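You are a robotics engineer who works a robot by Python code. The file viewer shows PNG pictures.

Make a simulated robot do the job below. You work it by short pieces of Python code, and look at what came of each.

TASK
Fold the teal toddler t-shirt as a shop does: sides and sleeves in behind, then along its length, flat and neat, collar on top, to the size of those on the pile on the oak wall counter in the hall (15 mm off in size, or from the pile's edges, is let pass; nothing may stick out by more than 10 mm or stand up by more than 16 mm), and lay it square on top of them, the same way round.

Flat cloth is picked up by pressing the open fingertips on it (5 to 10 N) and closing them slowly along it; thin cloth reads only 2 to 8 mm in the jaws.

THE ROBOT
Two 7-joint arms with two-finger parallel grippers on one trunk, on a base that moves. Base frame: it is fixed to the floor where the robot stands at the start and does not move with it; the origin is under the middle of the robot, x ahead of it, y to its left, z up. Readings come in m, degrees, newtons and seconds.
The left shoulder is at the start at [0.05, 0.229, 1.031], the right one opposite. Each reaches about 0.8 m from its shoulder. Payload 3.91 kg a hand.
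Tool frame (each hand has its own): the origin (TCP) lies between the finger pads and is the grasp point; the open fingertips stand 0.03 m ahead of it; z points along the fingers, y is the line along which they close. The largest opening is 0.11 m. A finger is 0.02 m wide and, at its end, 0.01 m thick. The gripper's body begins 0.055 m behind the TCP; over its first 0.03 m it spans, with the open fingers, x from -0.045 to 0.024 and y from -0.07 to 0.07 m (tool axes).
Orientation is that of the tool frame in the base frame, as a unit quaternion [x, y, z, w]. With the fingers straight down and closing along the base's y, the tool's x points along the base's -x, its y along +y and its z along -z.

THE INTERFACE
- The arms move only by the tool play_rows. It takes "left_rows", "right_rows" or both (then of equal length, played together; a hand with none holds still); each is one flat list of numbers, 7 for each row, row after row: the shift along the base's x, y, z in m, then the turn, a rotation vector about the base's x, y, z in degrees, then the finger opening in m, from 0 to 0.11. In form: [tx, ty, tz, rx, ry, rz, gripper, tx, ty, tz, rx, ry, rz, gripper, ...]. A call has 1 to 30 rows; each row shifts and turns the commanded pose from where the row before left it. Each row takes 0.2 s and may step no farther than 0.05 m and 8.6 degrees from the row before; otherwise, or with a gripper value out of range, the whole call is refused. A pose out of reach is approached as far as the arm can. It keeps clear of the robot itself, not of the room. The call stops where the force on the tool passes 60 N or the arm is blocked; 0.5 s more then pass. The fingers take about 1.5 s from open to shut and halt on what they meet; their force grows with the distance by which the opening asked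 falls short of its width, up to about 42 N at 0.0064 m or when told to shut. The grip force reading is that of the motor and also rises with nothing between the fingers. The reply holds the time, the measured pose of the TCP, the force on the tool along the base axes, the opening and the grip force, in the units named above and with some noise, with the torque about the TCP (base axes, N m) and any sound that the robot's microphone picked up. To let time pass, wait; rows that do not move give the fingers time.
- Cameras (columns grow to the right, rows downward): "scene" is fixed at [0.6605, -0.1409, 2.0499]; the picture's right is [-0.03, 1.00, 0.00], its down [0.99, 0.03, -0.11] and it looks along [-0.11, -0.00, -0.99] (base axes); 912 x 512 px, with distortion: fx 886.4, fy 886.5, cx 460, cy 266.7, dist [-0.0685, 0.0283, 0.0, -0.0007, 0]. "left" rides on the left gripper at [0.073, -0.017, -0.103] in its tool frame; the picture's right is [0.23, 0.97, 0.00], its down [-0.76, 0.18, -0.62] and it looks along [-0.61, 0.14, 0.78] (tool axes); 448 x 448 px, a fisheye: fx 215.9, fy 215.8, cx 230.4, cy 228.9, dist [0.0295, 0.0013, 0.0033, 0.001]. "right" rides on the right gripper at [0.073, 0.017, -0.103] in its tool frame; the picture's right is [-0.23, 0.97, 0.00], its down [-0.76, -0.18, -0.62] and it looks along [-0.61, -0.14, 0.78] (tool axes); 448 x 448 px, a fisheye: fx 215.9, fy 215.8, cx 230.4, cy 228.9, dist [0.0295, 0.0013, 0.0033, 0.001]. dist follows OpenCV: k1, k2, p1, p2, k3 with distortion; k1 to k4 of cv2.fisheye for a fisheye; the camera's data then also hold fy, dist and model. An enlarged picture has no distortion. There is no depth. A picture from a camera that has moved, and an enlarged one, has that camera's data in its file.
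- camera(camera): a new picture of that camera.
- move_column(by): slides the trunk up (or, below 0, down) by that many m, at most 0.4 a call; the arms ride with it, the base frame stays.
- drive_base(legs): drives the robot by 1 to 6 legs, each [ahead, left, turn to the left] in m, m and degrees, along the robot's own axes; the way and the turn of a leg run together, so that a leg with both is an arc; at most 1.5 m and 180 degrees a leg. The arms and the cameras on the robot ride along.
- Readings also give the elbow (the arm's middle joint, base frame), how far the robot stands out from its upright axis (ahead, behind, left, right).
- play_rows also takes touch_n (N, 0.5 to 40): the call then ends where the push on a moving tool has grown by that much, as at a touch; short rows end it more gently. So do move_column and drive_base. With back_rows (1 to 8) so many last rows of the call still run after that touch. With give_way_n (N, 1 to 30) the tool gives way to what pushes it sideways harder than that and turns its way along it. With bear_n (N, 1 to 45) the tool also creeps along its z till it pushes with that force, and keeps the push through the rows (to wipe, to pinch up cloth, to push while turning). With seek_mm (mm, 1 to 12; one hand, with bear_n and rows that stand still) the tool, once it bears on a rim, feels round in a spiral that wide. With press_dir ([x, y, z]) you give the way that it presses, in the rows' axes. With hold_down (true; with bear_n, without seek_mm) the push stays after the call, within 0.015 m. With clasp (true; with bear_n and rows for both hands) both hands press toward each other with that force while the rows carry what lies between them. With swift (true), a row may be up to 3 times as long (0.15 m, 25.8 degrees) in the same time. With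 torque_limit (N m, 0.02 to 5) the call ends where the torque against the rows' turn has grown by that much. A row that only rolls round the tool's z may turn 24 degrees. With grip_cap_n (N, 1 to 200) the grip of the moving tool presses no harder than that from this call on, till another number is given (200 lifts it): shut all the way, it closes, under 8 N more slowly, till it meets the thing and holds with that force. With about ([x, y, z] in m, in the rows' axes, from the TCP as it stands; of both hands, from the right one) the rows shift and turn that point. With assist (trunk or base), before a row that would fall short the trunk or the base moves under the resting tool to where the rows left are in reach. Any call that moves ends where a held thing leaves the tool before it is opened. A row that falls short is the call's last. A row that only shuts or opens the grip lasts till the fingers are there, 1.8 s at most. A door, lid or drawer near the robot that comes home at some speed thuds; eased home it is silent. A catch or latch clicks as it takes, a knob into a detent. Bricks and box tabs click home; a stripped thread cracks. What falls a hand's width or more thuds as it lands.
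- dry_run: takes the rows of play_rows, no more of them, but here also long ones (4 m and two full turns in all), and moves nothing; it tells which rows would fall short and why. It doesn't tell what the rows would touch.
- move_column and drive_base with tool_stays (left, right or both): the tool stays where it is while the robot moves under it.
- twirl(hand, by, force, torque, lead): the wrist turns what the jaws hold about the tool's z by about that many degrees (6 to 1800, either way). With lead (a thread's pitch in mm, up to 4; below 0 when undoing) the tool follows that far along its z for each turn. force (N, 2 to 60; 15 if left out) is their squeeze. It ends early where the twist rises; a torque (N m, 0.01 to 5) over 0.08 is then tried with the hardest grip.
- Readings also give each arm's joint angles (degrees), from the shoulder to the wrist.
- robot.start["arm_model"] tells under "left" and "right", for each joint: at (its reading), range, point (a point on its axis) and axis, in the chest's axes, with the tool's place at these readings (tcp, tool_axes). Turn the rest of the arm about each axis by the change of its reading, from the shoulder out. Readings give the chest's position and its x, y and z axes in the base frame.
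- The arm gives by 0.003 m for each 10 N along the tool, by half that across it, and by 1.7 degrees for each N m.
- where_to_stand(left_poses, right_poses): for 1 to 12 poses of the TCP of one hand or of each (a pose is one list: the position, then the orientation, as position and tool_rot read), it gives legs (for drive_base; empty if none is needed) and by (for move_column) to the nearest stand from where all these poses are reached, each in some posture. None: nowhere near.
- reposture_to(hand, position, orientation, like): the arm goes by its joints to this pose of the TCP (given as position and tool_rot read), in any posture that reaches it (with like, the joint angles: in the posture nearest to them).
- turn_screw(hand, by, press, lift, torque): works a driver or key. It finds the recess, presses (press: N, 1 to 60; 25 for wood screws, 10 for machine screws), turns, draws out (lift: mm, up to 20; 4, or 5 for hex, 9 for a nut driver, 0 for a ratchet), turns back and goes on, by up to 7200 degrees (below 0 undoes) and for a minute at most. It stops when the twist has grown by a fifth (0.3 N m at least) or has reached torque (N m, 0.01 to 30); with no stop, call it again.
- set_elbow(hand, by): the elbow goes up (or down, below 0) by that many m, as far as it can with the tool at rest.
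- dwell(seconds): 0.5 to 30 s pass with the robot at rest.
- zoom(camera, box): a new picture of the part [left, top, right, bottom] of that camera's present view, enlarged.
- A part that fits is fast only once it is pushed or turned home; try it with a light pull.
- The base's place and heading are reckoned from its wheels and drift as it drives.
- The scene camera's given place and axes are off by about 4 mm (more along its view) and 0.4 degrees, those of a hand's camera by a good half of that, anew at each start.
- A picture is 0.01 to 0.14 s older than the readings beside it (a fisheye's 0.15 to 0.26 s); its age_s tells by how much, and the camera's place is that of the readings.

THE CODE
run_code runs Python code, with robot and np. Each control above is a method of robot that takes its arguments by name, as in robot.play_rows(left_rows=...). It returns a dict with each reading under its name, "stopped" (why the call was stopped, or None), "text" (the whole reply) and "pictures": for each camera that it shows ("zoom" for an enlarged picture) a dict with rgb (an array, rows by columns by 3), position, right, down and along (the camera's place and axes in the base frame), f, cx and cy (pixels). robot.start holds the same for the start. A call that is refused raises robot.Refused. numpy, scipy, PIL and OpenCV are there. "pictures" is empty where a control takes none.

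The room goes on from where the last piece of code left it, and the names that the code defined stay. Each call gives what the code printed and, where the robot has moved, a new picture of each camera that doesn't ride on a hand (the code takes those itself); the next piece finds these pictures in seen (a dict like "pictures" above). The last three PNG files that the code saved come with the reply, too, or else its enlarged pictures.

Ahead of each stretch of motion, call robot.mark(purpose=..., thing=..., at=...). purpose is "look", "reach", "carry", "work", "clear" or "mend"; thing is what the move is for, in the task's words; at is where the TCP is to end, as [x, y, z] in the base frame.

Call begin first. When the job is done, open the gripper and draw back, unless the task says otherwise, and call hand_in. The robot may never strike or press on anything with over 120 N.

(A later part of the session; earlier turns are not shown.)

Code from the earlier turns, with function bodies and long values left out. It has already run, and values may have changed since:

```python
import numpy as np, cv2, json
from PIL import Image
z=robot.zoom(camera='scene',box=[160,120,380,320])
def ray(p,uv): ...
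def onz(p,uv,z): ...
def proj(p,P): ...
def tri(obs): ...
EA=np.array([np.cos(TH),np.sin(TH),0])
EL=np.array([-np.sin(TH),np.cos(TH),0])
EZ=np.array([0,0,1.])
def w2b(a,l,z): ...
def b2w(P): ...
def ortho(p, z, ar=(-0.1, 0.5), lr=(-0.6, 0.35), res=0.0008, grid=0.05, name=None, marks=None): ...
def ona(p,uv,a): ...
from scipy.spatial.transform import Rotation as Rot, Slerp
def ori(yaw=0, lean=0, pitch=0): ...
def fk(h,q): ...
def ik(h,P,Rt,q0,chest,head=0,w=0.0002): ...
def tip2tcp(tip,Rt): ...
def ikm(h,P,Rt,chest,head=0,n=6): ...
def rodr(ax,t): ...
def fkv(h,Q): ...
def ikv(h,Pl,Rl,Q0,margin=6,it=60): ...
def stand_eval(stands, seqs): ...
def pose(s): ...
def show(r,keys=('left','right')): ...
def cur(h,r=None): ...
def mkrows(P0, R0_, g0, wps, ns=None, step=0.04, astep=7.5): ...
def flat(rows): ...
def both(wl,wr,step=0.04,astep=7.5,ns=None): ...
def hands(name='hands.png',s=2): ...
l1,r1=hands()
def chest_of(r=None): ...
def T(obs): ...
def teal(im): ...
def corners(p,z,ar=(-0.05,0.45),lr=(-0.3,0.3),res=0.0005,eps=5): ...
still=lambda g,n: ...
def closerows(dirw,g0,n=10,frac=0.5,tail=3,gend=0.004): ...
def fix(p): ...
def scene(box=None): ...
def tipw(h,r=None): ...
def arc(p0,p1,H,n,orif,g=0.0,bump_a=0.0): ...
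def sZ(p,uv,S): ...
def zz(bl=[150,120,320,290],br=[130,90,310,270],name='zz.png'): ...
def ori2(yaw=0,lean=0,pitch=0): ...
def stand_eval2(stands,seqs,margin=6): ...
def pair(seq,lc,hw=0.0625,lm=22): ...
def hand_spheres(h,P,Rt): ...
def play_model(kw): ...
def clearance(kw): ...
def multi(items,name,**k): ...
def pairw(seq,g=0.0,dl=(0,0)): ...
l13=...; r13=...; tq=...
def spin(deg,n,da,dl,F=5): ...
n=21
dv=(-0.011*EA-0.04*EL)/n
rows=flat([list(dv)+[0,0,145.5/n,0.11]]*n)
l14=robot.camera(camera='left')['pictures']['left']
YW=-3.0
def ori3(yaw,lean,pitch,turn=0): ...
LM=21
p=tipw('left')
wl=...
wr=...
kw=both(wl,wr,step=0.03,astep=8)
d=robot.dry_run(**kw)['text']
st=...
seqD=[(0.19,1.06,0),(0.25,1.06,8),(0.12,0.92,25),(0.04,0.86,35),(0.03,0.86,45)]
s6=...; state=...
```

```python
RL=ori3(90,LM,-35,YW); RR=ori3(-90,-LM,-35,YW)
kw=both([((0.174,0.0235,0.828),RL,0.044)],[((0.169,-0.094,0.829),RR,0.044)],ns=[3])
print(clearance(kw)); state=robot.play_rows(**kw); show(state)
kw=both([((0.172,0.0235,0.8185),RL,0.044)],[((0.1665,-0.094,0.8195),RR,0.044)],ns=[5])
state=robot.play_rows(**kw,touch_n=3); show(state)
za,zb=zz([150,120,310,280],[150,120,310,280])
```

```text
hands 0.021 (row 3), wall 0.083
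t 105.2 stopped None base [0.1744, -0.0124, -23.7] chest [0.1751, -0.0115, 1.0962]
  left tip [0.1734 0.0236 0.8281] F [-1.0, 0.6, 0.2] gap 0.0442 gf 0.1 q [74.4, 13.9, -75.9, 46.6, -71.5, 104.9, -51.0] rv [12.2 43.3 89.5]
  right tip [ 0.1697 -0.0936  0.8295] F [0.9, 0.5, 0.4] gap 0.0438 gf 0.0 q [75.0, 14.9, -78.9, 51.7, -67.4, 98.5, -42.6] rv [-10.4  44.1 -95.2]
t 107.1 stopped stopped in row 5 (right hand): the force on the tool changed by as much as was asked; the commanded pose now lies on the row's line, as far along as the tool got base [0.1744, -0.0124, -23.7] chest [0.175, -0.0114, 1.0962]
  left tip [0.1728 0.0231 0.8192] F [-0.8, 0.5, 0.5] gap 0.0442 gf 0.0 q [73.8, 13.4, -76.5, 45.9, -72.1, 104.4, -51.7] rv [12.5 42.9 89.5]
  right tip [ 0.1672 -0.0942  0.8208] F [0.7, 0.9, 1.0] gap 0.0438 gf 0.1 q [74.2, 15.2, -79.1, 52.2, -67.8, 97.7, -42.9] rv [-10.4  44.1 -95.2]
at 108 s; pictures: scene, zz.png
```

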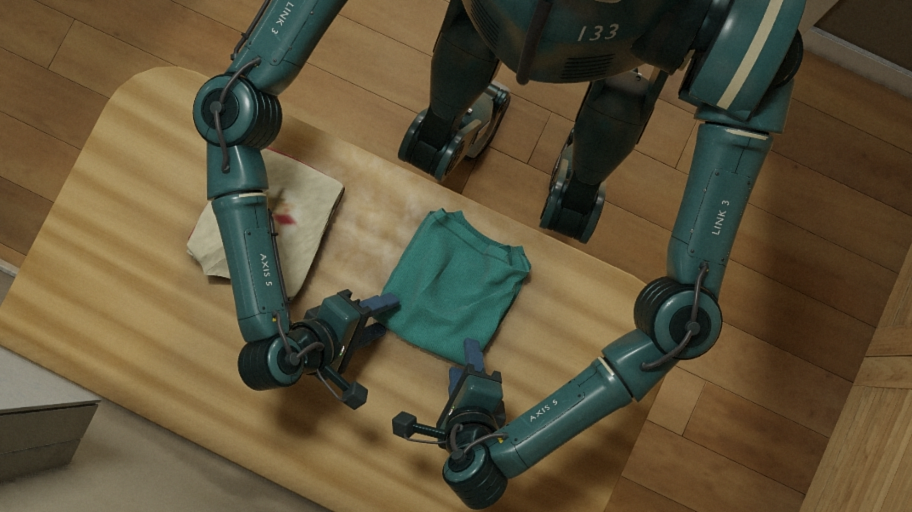

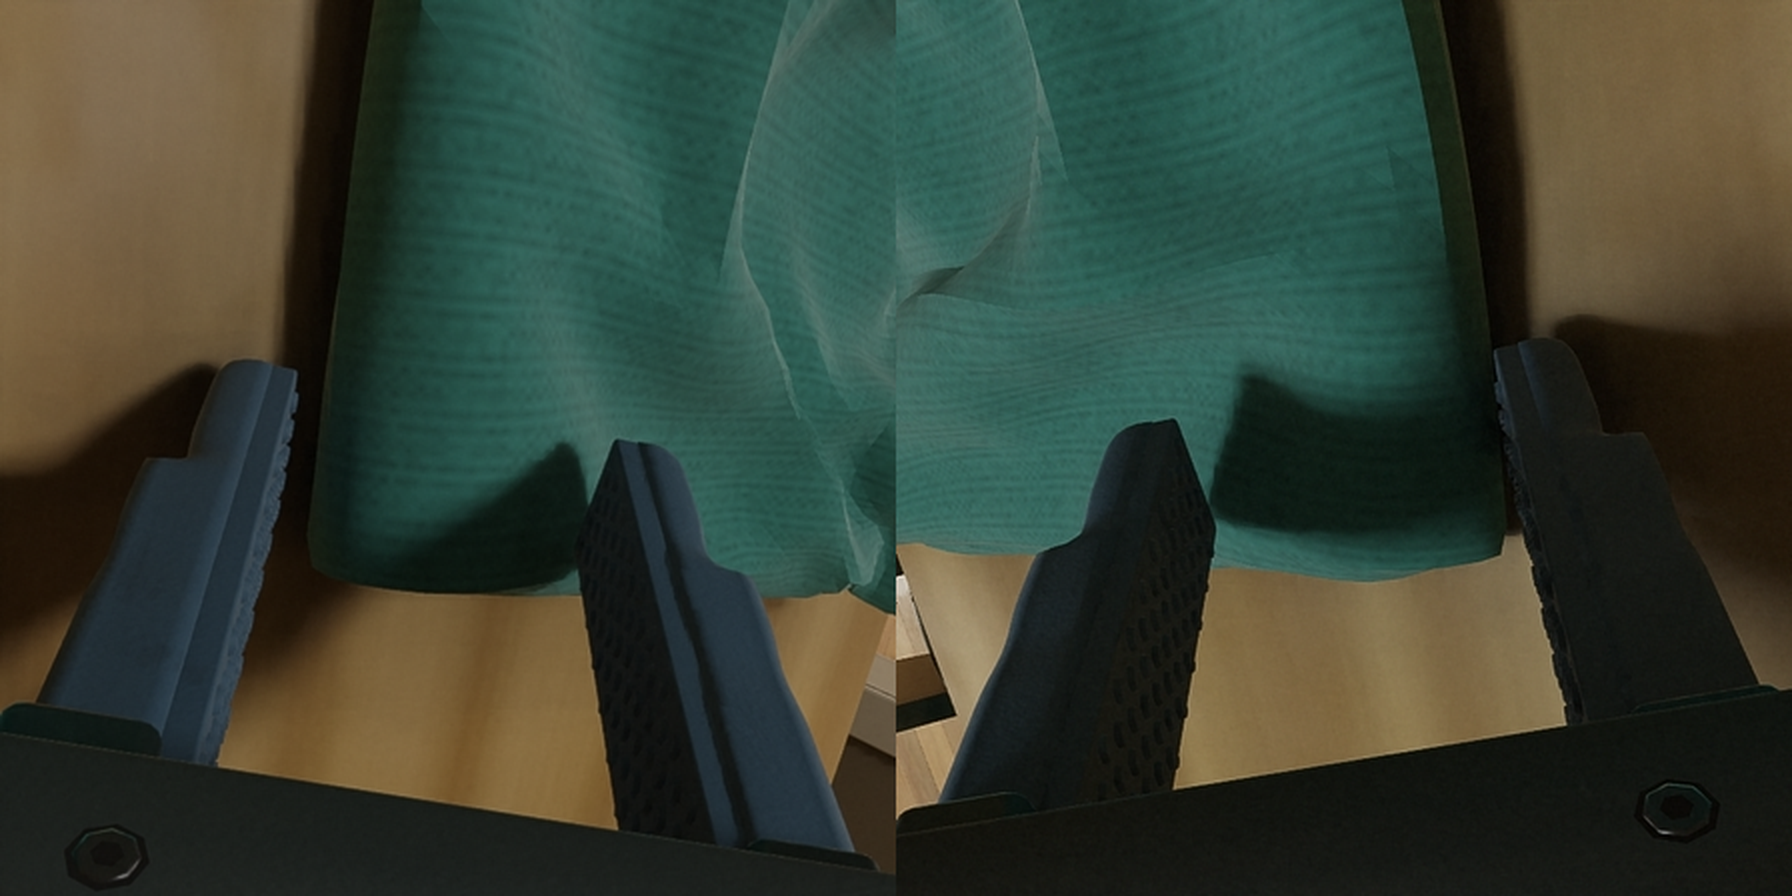

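```python
robot.mark(purpose='work',thing='teal t-shirt: pinch the fold',at=list(w2b(0.19,0.03,0.833)))
u=np.array([np.cos(np.radians(YW)),np.sin(np.radians(YW))]); ub=u[0]*EA+u[1]*EL
def scoop(s,dz):
    rows=[list(-ub*s/3+EZ*dz/3)+[0,0,0,0.044]]*3
    cd=ub*np.cos(np.radians(35))-EZ*np.sin(np.radians(35))
    g=0.044
    for k in range(1,12):
        g1=0.044*(1-k/11); sh=0.47*(max(g,0.006)-max(g1,0.006)); g=g1
        rows.append(list(cd*sh)+[0,0,0,max(g1,0)])
    rows.append([0,0,0,0,0,0,0])
    return flat(rows)
state=robot.play_rows(left_rows=scoop(0.011,0.0),right_rows=scoop(0.008,0.0003)); show(state)
za,zb=zz([150,120,310,280],[150,120,310,280])
s6=scene([300,170,560,410]); _=ortho(s6,0.812,ar=(-0.06,0.28),lr=(-0.22,0.14),res=0.0004,grid=0.02,name='o1.png')
```

```text
t 111.6 stopped None base [0.1744, -0.0124, -23.7] chest [0.1741, -0.0113, 1.0961]
  left tip [0.1759 0.023  0.8117] F [-2.0, 1.3, 5.9] gap 0.008 gf 27.7 q [73.6, 11.6, -76.9, 42.0, -72.6, 104.7, -54.1] rv [12.9 43.2 89.4]
  right tip [ 0.173  -0.0939  0.8123] F [-0.7, 1.0, 4.6] gap 0.0067 gf 24.6 q [73.8, 13.2, -79.3, 47.7, -68.3, 98.1, -46.1] rv [-10.2  44.4 -94.7]
at 113 s; pictures: scene, zz.png, o1.png
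```

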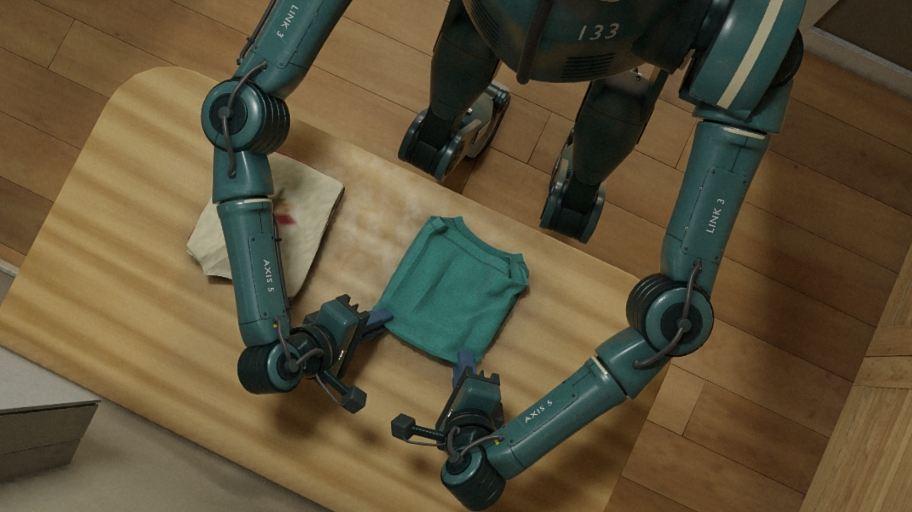

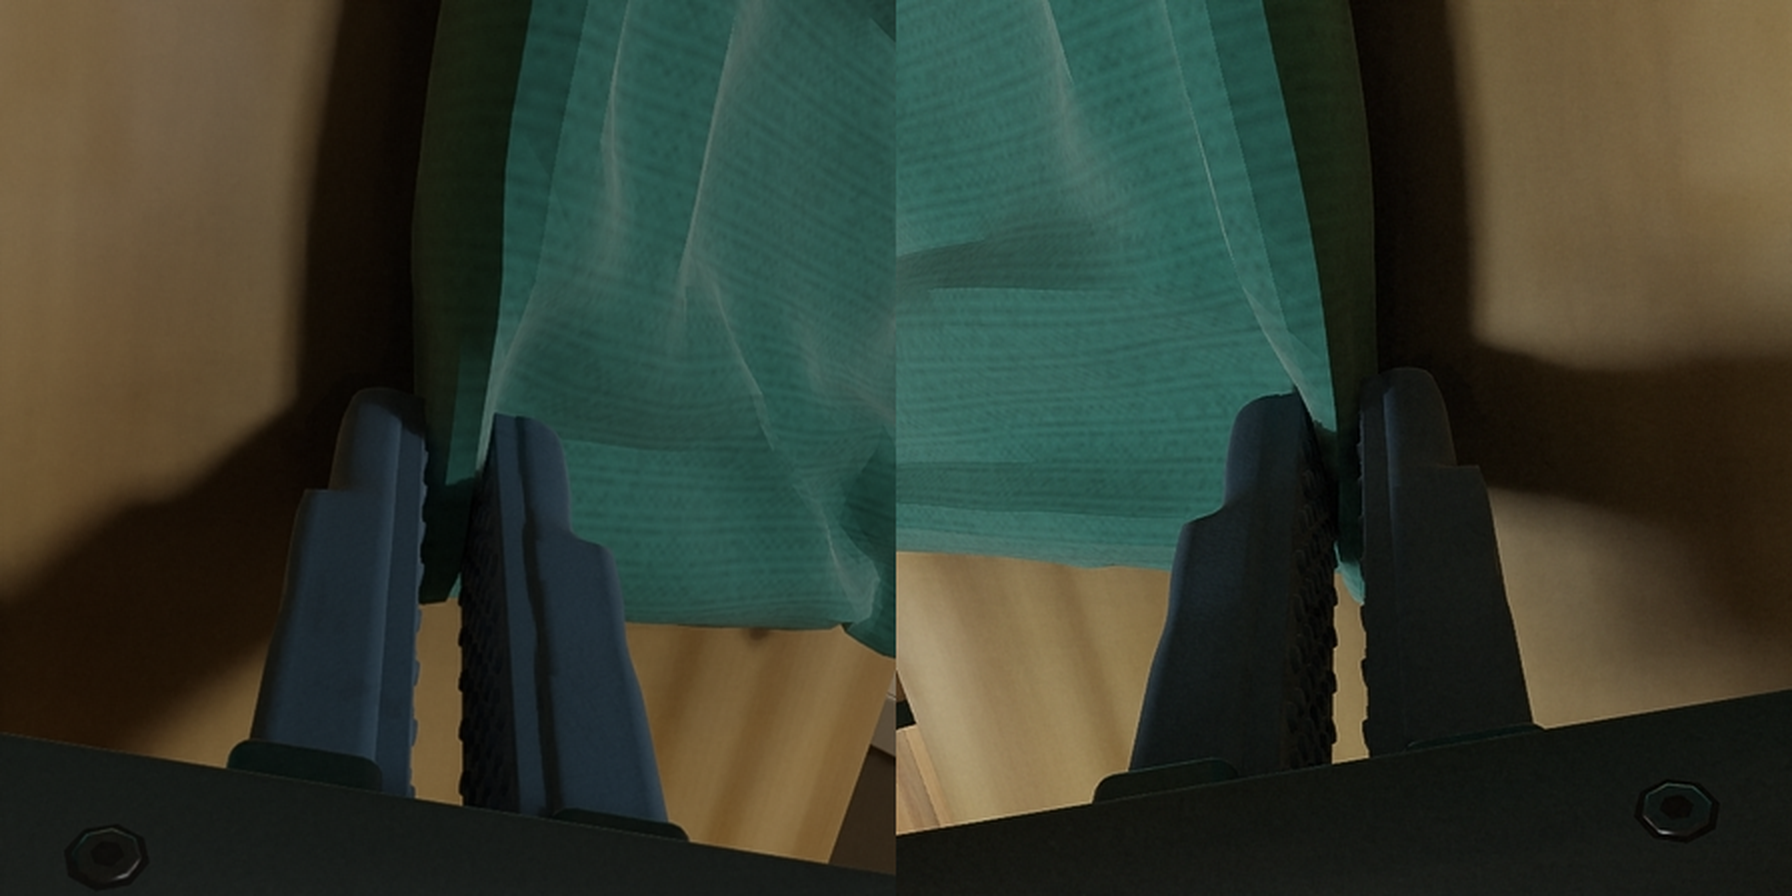

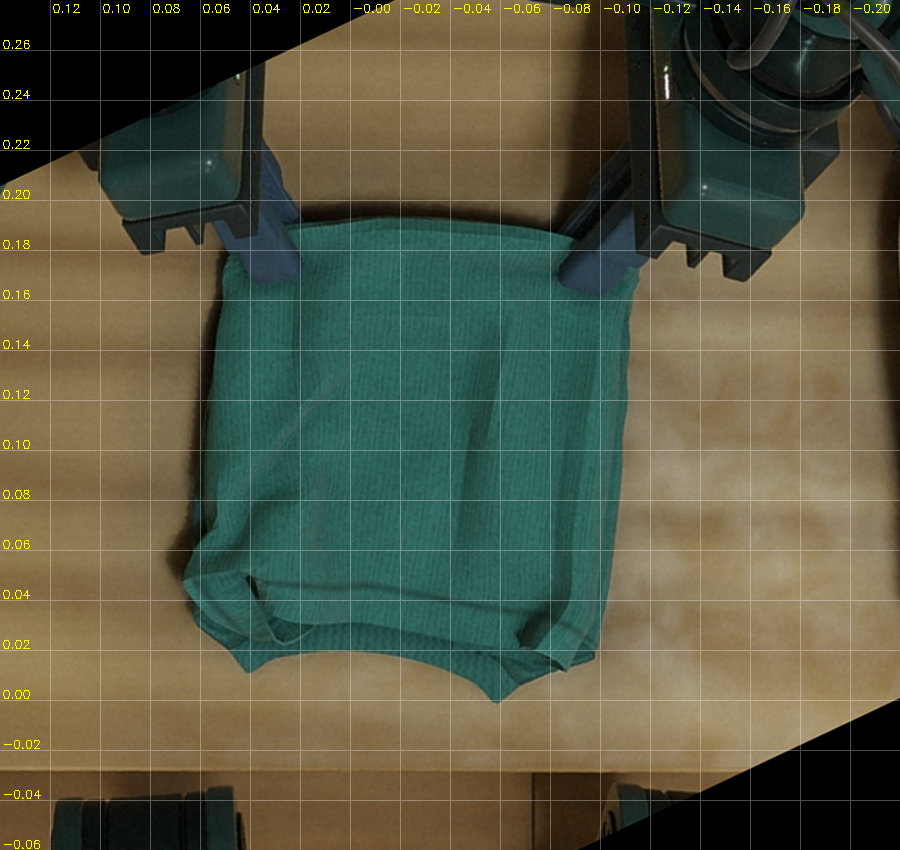

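```python
show(state)
PL0=tipw('left'); PR0=tipw('right')
def pair2(seq,g=0.0):
    # seq: (da, dl, dz, pitch, turn, tilt) for the middle of the two grips; turn about the vertical, tilt = left minus right height
    c=(PL0+PR0)/2; hv=(PL0-PR0)/2; wl=[];wr=[]
    for da,dl,dz,p,t,tilt in seq:
        h=Rot.from_euler('z',t,degrees=True).apply(hv)+[0,0,tilt/2]
        wl.append((c+[da,dl,dz]+h,ori3(90,LM,p,YW+t),g)); wr.append((c+[da,dl,dz]-h,ori3(-90,-LM,p,YW+t),g))
    return wl,wr
kw=both(*pair2([(0.0,0,0.015,-34,0,0),(-0.012,0,0.06,-26,1,-0.002),(-0.025,0,0.115,-15,2,-0.004),(-0.025,0,0.165,-5,2,-0.006)]),ns=[2,3,3,3])
d=robot.dry_run(**kw)['text']; print(d,clearance(kw))
if 'every row' in d:
    robot.mark(purpose='carry',thing='folded teal t-shirt to the pile',at=list(w2b(0.03,-0.24,0.88)))
    state=robot.play_rows(**kw); show(state)
    if state['stopped'] is None and min(state['left_finger_gap'],state['right_finger_gap'])>0.002:
        state=robot.move_column(by=0.085); show(state)
    l16,r16=hands()
    s6=scene([330,190,590,430]); Image.fromarray(s6['rgb']).save('s1.png')
```

```text
t 111.6 stopped None base [0.1744, -0.0124, -23.7] chest [0.1741, -0.0113, 1.0961]
  left tip [0.1759 0.023  0.8117] F [-2.0, 1.3, 5.9] gap 0.008 gf 27.7 q [73.6, 11.6, -76.9, 42.0, -72.6, 104.7, -54.1] rv [12.9 43.2 89.4]
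  right tip [ 0.173  -0.0939  0.8123] F [-0.7, 1.0, 4.6] gap 0.0067 gf 24.6 q [73.8, 13.2, -79.3, 47.7, -68.3, 98.1, -46.1] rv [-10.2  44.4 -94.7]
every row is in reach hands 0.020 (row 1), wall 0.096
t 119.3 stopped None base [0.1744, -0.0124, -23.7] chest [0.1747, -0.0115, 1.0961]
  left tip [0.1488 0.0227 0.9713] F [-0.6, -0.2, -0.5] gap 0.007 gf 25.1 q [85.0, 33.0, -68.6, 93.3, -78.5, 93.3, -28.4] rv [-12.4  20.1  88.6]
  right tip [ 0.1509 -0.0943  0.9785] F [0.4, 0.6, -0.2] gap 0.0061 gf 22.8 q [89.0, 30.1, -72.9, 91.7, -76.6, 89.9, -24.6] rv [ 12.8  20.4 -90.8]
t 121.1 stopped None base [0.1744, -0.0124, -23.7] chest [0.175, -0.0117, 1.1793]
  left tip [0.1494 0.0231 1.055 ] F [-0.4, 0.4, -0.3] gap 0.007 gf 24.8 q [85.5, 33.0, -69.1, 93.1, -78.1, 93.0, -28.5] rv [-12.3  20.2  88.6]
  right tip [ 0.1512 -0.0938  1.0636] F [0.6, 0.7, -0.4] gap 0.0061 gf 22.4 q [90.1, 30.2, -74.0, 91.5, -75.8, 89.3, -24.7] rv [ 12.8  20.4 -90.8]
at 122 s; pictures: scene, hands.png, s1.png
```

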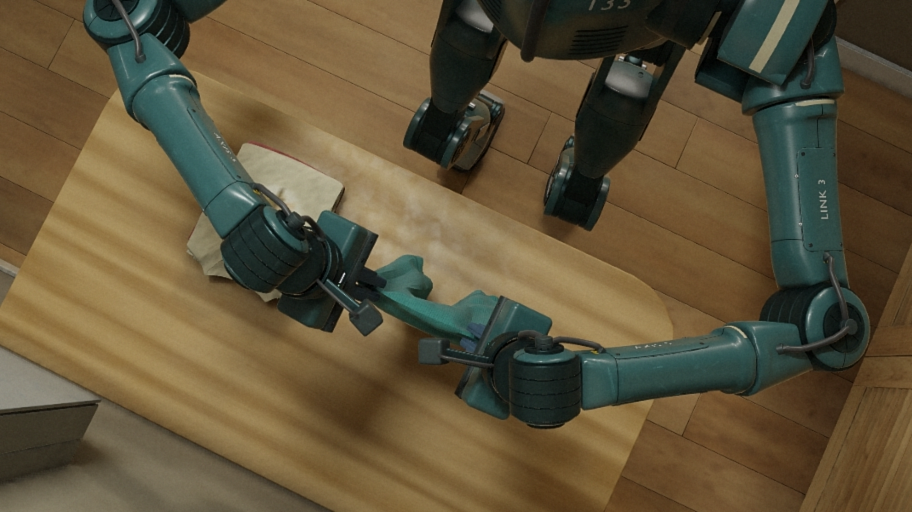

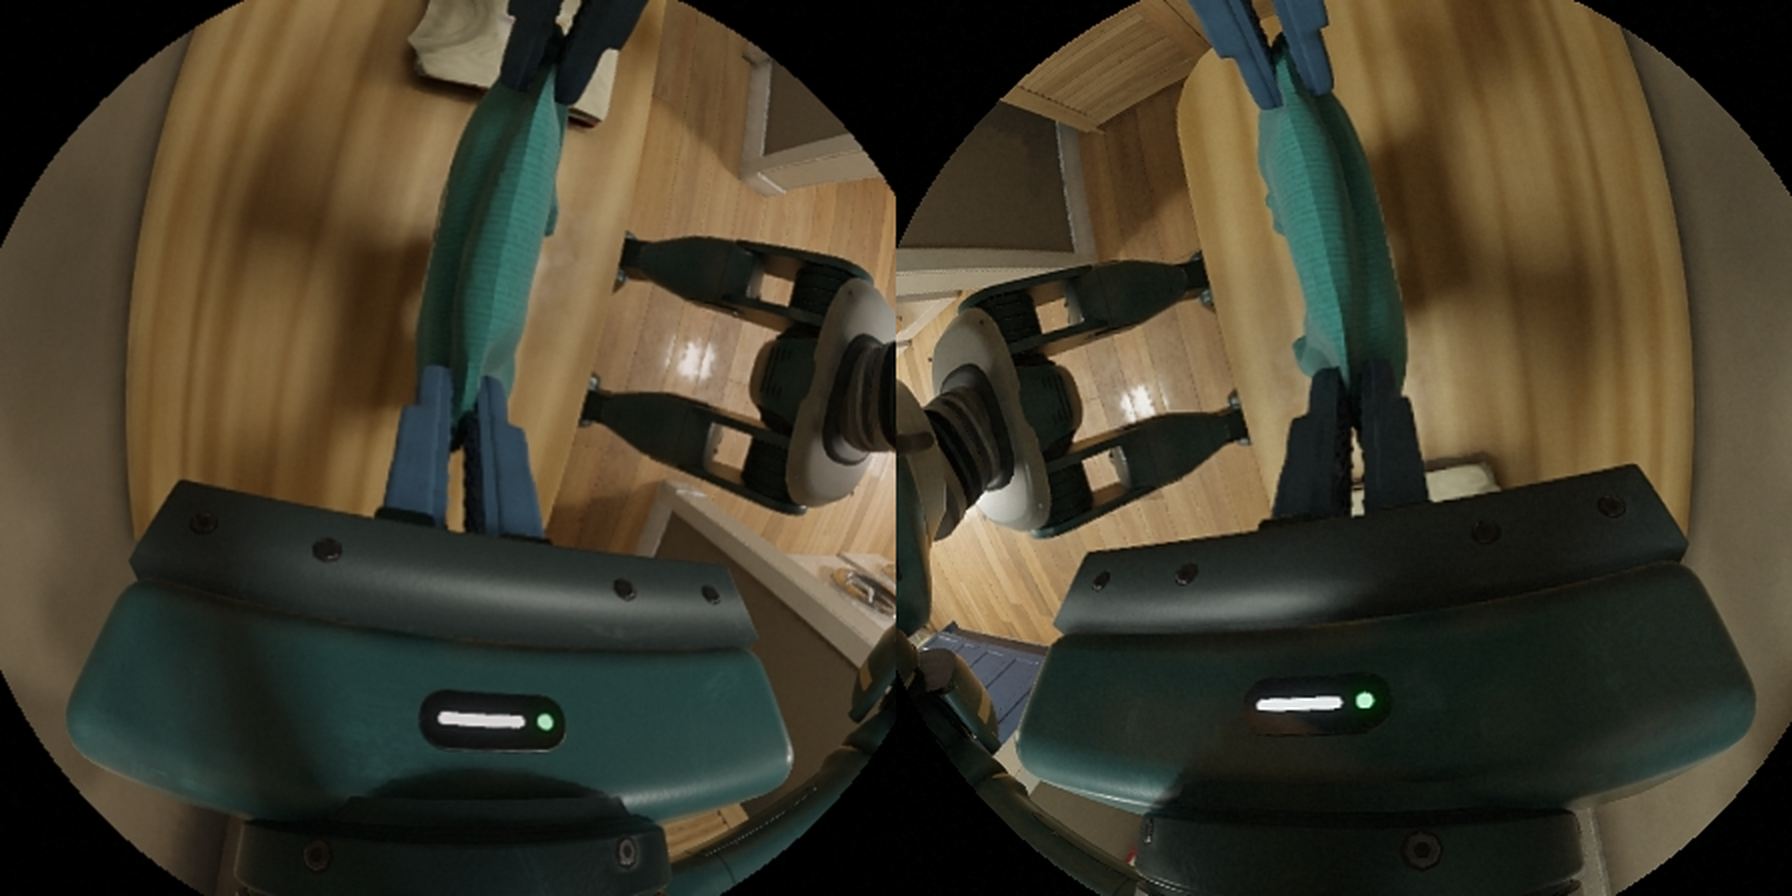

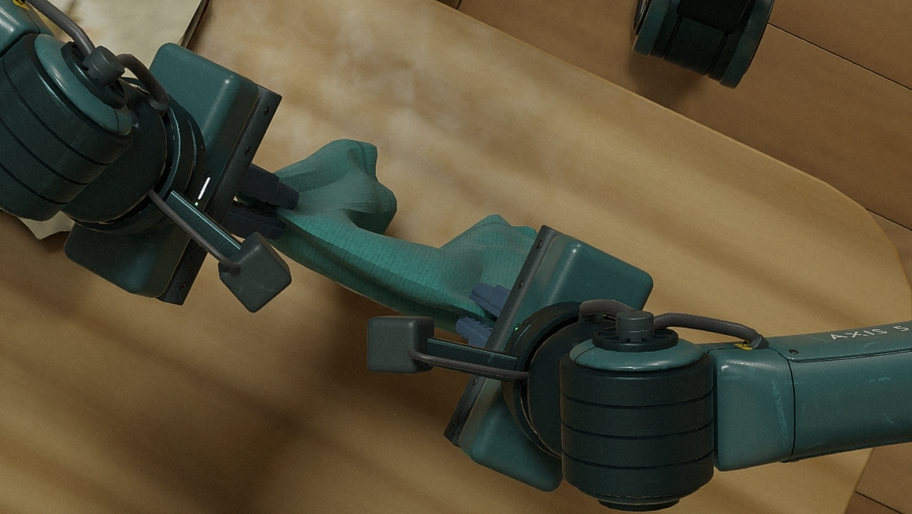

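```python
s7=scene([360,230,520,370]); _=ortho(s7,0.90,ar=(0.04,0.22),lr=(-0.16,0.10),res=0.00025,grid=0.02,name='o1.png')
za,zb=zz([190,30,310,220],[150,30,280,220])
```

```text
at 124 s; pictures: o1.png, zz.png
```

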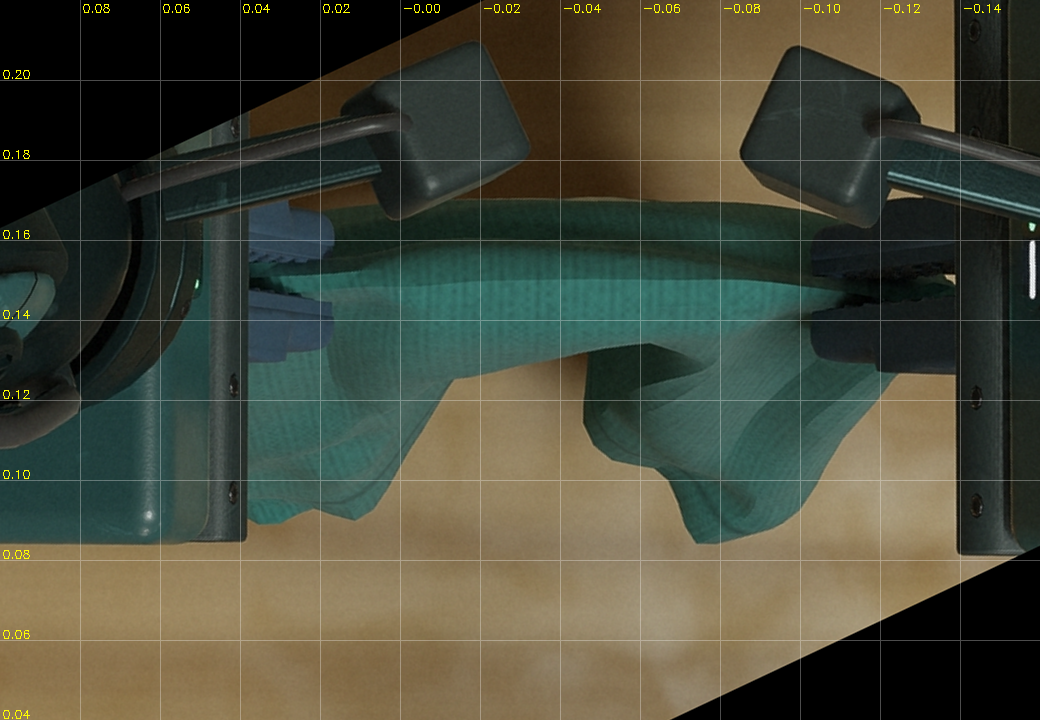

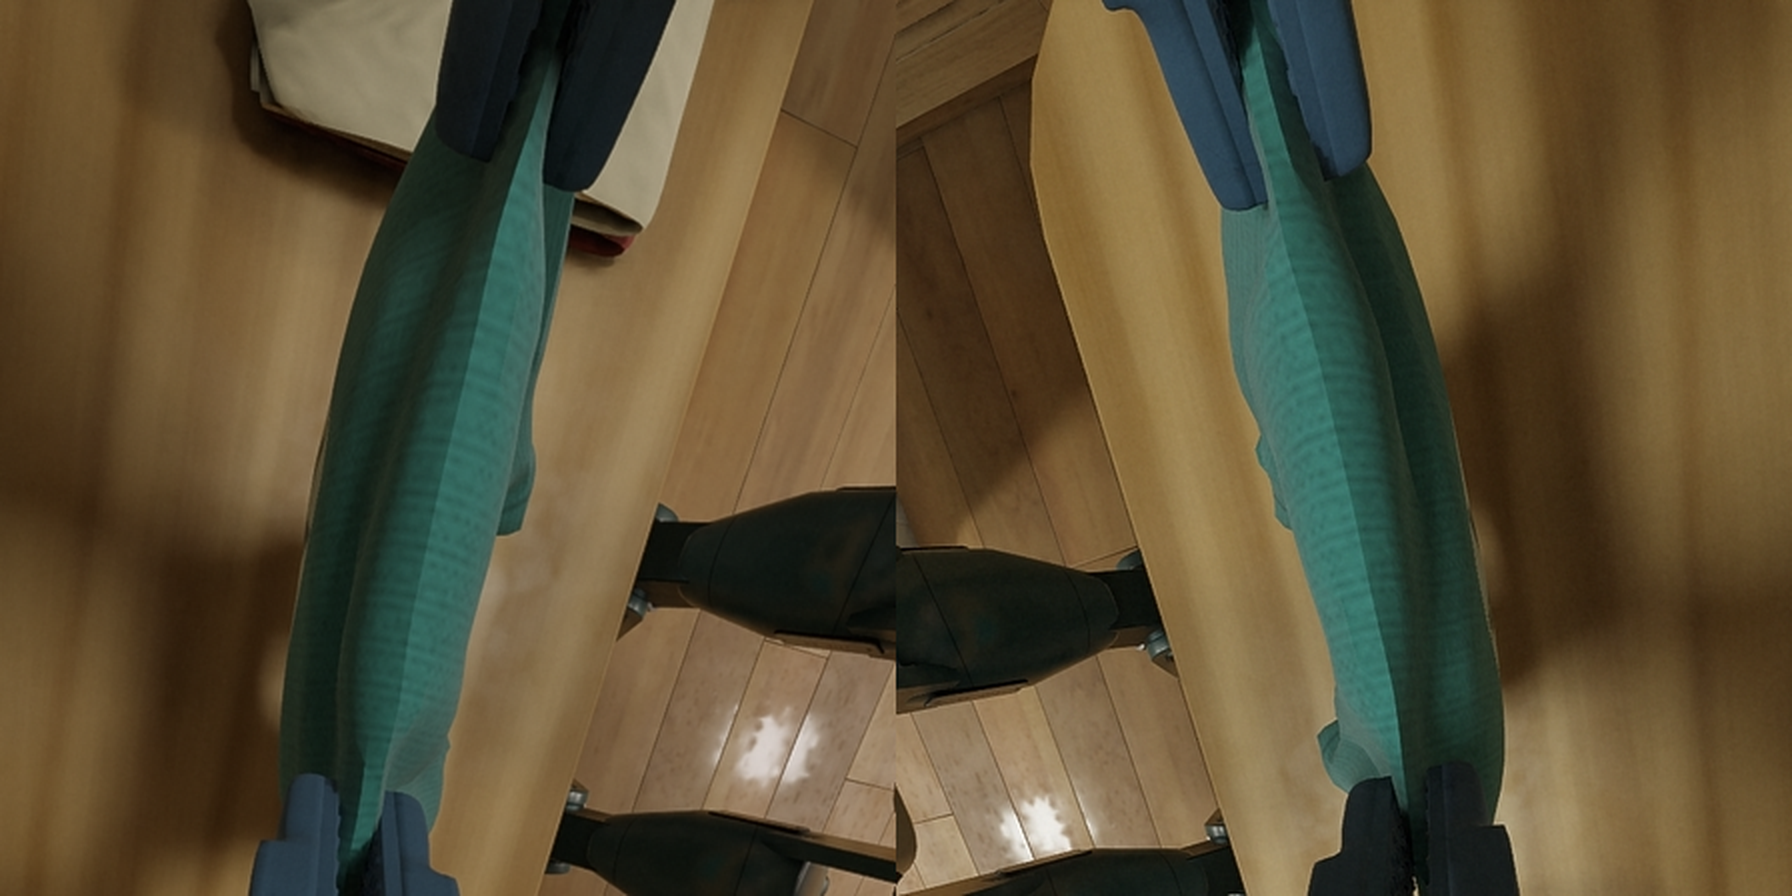

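```python
seqD=[(0.24,1.04,15),(0.28,0.97,25),(0.35,0.89,35),(0.20,0.90,35),(0.08,0.88,35),(0.035,0.86,40),(0.02,0.87,48)]
st=np.array([[a,l,-23.7,dz] for a,l in((-0.321,-0.05),(-0.321,-0.15),(-0.34,-0.2),(-0.34,-0.25),(-0.36,-0.25),(-0.36,-0.3)) for dz in(0.09,0.148)])
np.set_printoptions(linewidth=200)
print(np.round(np.c_[st,stand_eval2(st,pair(seqD,-0.304,0.059,21),5)[0]],3))
# wall box seen from hand cameras
bx=np.array([w2b(0.376,-0.283,1.155),w2b(0.447,-0.283,1.155),w2b(0.376,-0.283,1.30),w2b(0.376,-0.45,1.155)])
print(proj(r13,bx),proj(l14,bx),proj(r1,bx),proj(l1,bx))
# pile
zp=fix(z['pictures']['zoom']); _=ortho(zp,0.835,ar=(0.0,0.26),lr=(-0.43,-0.17),res=0.0003,grid=0.01,name='o2.png')
Image.fromarray(np.hstack([l1['rgb'],r1['rgb']])).resize((1344,672),Image.LANCZOS).save('o1.png')
```

```text
[[ -0.321  -0.05  -23.7     0.09    0.      0.      0.013   0.      0.      0.      0.      0.      0.      0.      0.      0.      0.      0.007]
 [ -0.321  -0.05  -23.7     0.148   0.      0.      0.021   0.      0.      0.      0.      0.      0.      0.      0.      0.      0.      0.   ]
 [ -0.321  -0.15  -23.7     0.09    0.      0.      0.      0.      0.      0.      0.      0.      0.      0.      0.      0.      0.032   0.05 ]
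 [ -0.321  -0.15  -23.7     0.148   0.      0.      0.      0.      0.      0.      0.      0.      0.      0.      0.      0.      0.004   0.018]
 [ -0.34   -0.2   -23.7     0.09    0.      0.      0.      0.      0.      0.      0.      0.      0.      0.      0.      0.      0.027   0.05 ]
 [ -0.34   -0.2   -23.7     0.148   0.      0.      0.      0.      0.      0.      0.003   0.      0.      0.      0.      0.      0.      0.016]
 [ -0.34   -0.25  -23.7     0.09    0.      0.      0.      0.      0.      0.      0.01    0.      0.      0.      0.      0.      0.026   0.051]
 [ -0.34   -0.25  -23.7     0.148   0.      0.      0.      0.      0.      0.018   0.021   0.      0.      0.      0.      0.      0.007   0.017]
 [ -0.36   -0.25  -23.7     0.09    0.      0.      0.      0.      0.      0.      0.007   0.      0.      0.      0.      0.      0.01    0.035]
 [ -0.36   -0.25  -23.7     0.148   0.      0.      0.      0.      0.      0.011   0.022   0.      0.      0.      0.      0.      0.003   0.015]
 [ -0.36   -0.3   -23.7     0.09    0.      0.      0.      0.      0.      0.      0.025   0.      0.      0.      0.      0.      0.      0.027]
 [ -0.36   -0.3   -23.7     0.148   0.      0.      0.      0.      0.      0.014   0.039   0.      0.      0.      0.      0.      0.013   0.037]]
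[[1017.1505  991.5047]
 [1111.8904  722.2057]
 [ 993.8567 2270.6182]
 [ 477.0629  681.1823]] [[1291.1563  359.0628]
 [1426.9479  170.7568]
 [1606.5352  800.4068]
 [ 915.9034  332.416 ]] [[256.3982 396.49  ]
 [261.0246 400.6551]
 [260.2781 486.1803]
 [161.9875 395.2684]] [[ -8.9096 280.553 ]
 [  8.7042 302.4671]
 [-55.451  351.5887]
 [-52.7269 258.466 ]]
at 124 s; pictures: o2.png, o1.png
```

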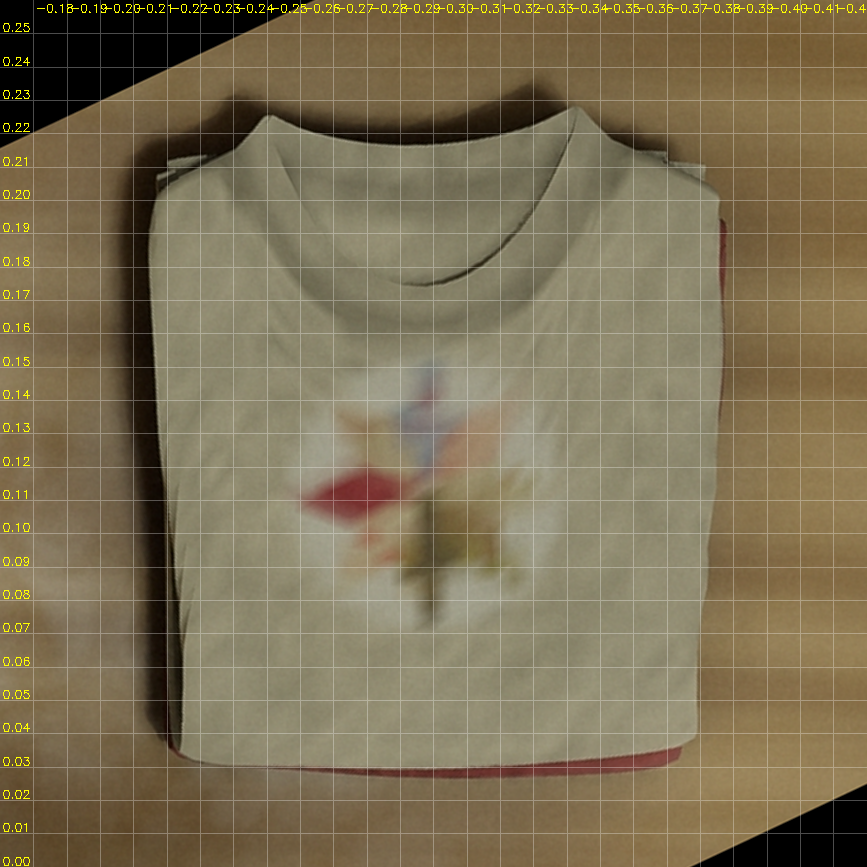

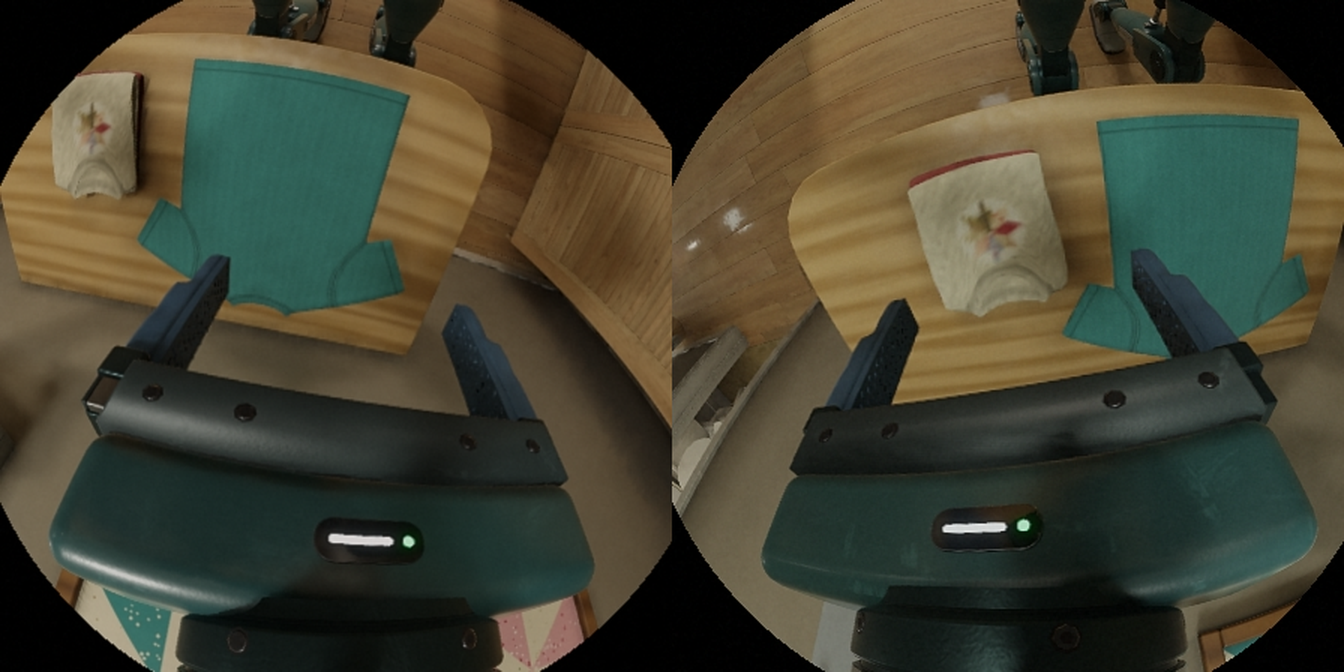

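```python
c0=(PL0+PR0)/2
def at(a,l,z,p,t=2,tilt=0): return (a-c0[0],l-c0[1],z-c0[2],p,t,tilt)
LP=-0.3045
pathA=[at(0.21,-0.17,1.055,10,2,-0.006),at(0.275,LP,1.03,26,2,-0.006),at(0.285,LP,0.99,30,2,-0.005),at(0.325,LP,0.94,38,1,-0.003),at(0.362,LP,0.90,42,1,-0.002)]
pathB=[at(0.25,LP,0.91,38,1),at(0.13,LP,0.90,35,0),at(0.04,LP,0.865,38,0)]
print(robot.dry_run(**both(*pair2(pathA+pathB),ns=[4,4,2,3,3,3,3,3]))['text'])
seqD=[(0.275,1.03,26),(0.285,0.99,30),(0.362,0.90,42),(0.13,0.90,35),(0.035,0.86,38),(0.015,0.87,42)]
st=np.array([[a,l,hd_,dz] for a,l,hd_ in((-0.321,-0.05,-23.7),(-0.321,-0.09,-23.7),(-0.321,-0.12,-23.7),(-0.335,-0.12,-23.7),(-0.335,-0.15,-23.7),(-0.321,-0.05,-30),(-0.335,-0.08,-30)) for dz in(0.148,)])
print(np.round(np.c_[st,stand_eval2(st,pair(seqD,LP,0.059,21),3)[0]],3))
```

```text
left hand would fall short: row 16 (row 16: joint 2 at its end (1 is at the shoulder); short by 0.01 m and 1.0 degrees; another posture of the arm reaches the last pose; with assist the robot looks for a place from which the rows are in reach)
[[ -0.321  -0.05  -23.7     0.148   0.      0.      0.013   0.      0.      0.      0.      0.      0.      0.      0.      0.   ]
 [ -0.321  -0.09  -23.7     0.148   0.      0.      0.      0.      0.      0.      0.      0.      0.      0.      0.      0.   ]
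 [ -0.321  -0.12  -23.7     0.148   0.      0.      0.      0.      0.      0.      0.      0.      0.      0.      0.      0.009]
 [ -0.335  -0.12  -23.7     0.148   0.      0.      0.      0.      0.      0.      0.      0.      0.      0.      0.      0.008]
 [ -0.335  -0.15  -23.7     0.148   0.      0.      0.      0.      0.      0.      0.      0.      0.      0.      0.      0.006]
 [ -0.321  -0.05  -30.      0.148   0.      0.      0.      0.      0.      0.      0.      0.      0.      0.      0.      0.   ]
 [ -0.335  -0.08  -30.      0.148   0.      0.      0.      0.      0.      0.      0.      0.      0.      0.      0.      0.   ]]
at 124 s; pictures: scene
```

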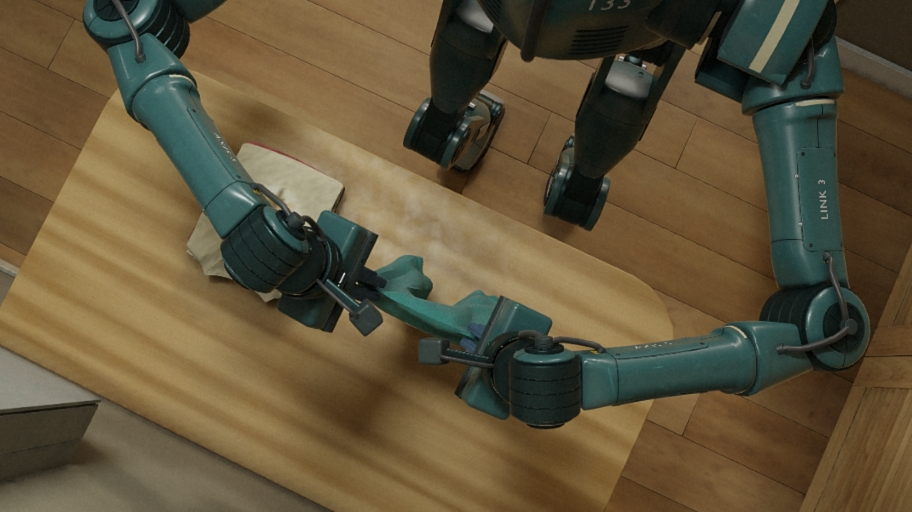

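```python
pathA=[at(0.21,-0.17,1.058,10,2,-0.006),at(0.272,LP,1.04,26,2,-0.006),at(0.28,LP,1.0,30,2,-0.005),at(0.32,LP,0.945,39,1,-0.003),at(0.354,LP,0.90,45,1,-0.002)]
d=robot.dry_run(**both(*pair2(pathA+pathB),ns=[4,4,2,3,3,3,3,3]))['text']; print(d)
if 'every row' in d:
    kw=both(*pair2([at(0.16,-0.06,1.059,-2,2,-0.006)]+pathA[:3]),ns=[2,5,7,4]); print(clearance(kw))
    state=robot.play_rows(**kw); show(state)
    l17,r17=hands()
    s7=scene([130,200,390,440]); Image.fromarray(s7['rgb']).save('s1.png')
```

```text
every row is in reach
hands 0.020 (row 1), wall 0.143
t 129.0 stopped None base [0.1744, -0.0124, -23.7] chest [0.175, -0.0114, 1.1814]
  left tip [ 0.2788 -0.2461  0.9982] F [-0.9, 0.1, -0.8] gap 0.0067 gf 23.2 q [86.6, -11.4, -85.5, 54.2, -113.8, 60.1, -27.0] rv [-39.2  -6.9  80.1]
  right tip [ 0.2799 -0.3633  1.0029] F [0.0, 0.7, -0.2] gap 0.0054 gf 42.0 q [74.9, 61.5, -68.9, 86.9, -89.3, 62.3, -72.5] rv [ 38.6  -7.5 -82.4]
at 130 s; pictures: scene, hands.png, s1.png
```

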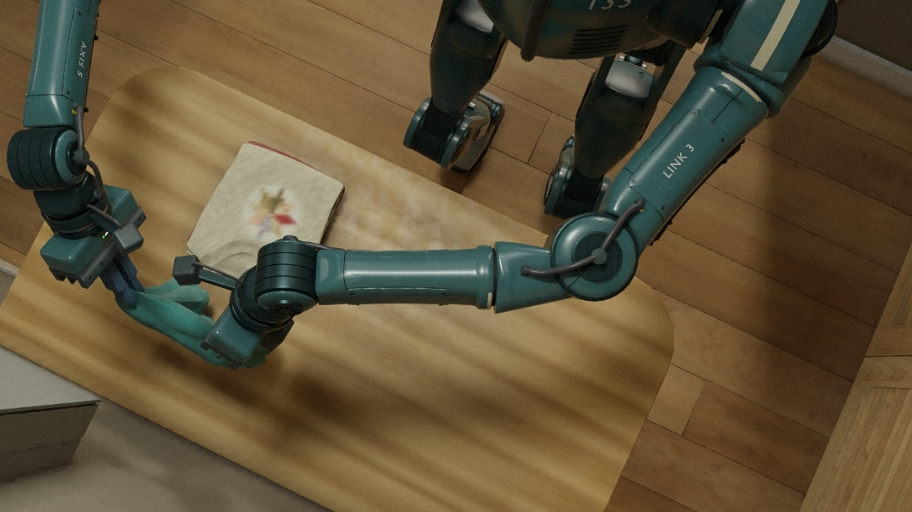

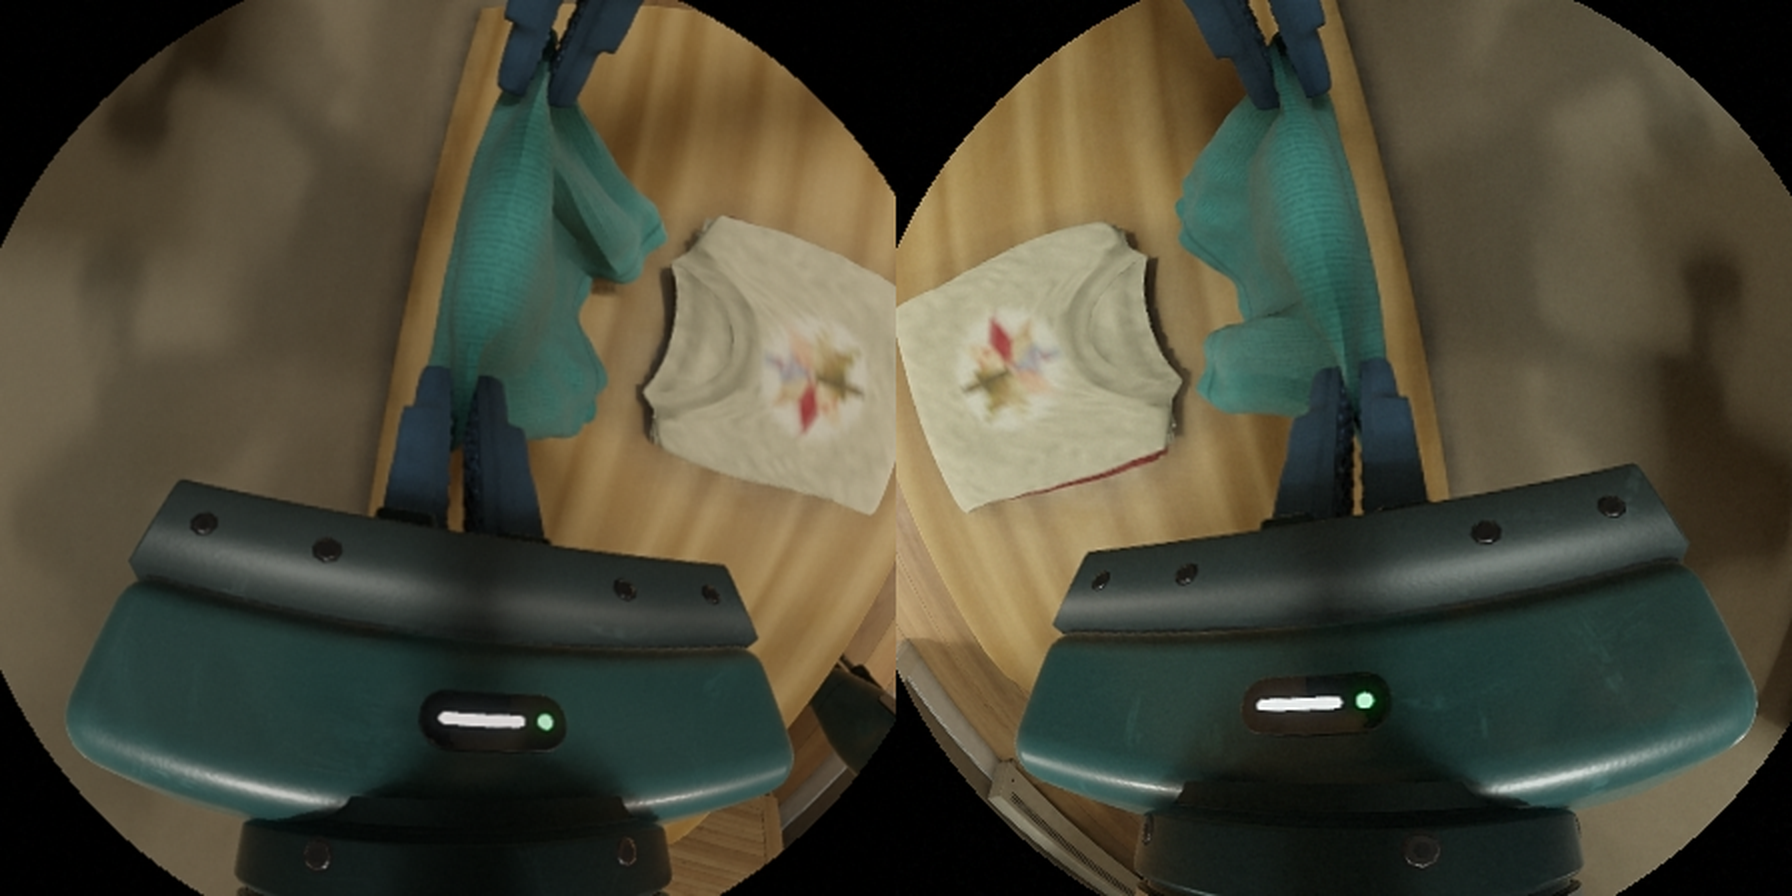

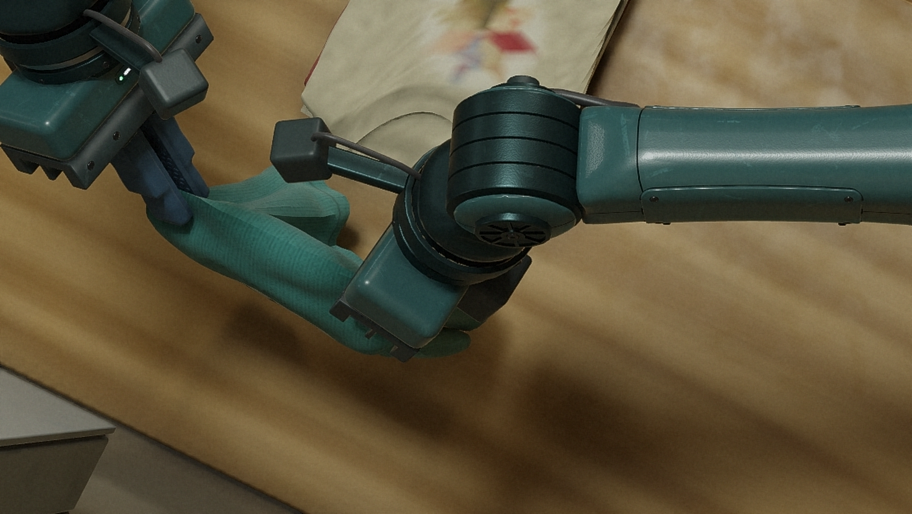

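```python
l17z,r17z=zz([220,50,370,230],[110,50,260,230])
print('right lobe',T([(l17,(665/2,238/2)),(r17,((1199-896)/2,388/2))]))
print('left lobe',T([(l17,(607/2,382/2)),(r17,((1179-896)/2,238/2))]))
print('pile tipR',T([(l17,(671/2,265/2)),(r17,((1181-896)/2,374/2))]))
print('pile tipL',T([(l17,(644/2,389/2)),(r17,((1146-896)/2,257/2))]))
print('print',T([(l17,(806/2,412/2)),(r17,((1000-896)/2,333/2))]))
```

```text
right lobe (array([ 0.2318, -0.3527,  0.8639]), [array([-3.4, -1. ]), array([-3.4,  0.8])])
left lobe (array([ 0.2462, -0.2556,  0.8593]), [array([-1.6, -0.4]), array([-1.6,  0.4])])
pile tipR (array([ 0.2246, -0.3411,  0.8455]), [array([-2.7, -0.8]), array([-2.6,  0.7])])
pile tipL (array([ 0.223 , -0.257 ,  0.8395]), [array([-1.7, -0.5]), array([-1.7,  0.4])])
print (array([ 0.1127, -0.2745,  0.8399]), [array([-2. , -0.8]), array([-2.1,  0.5])])
at 130 s; pictures: zz.png
```

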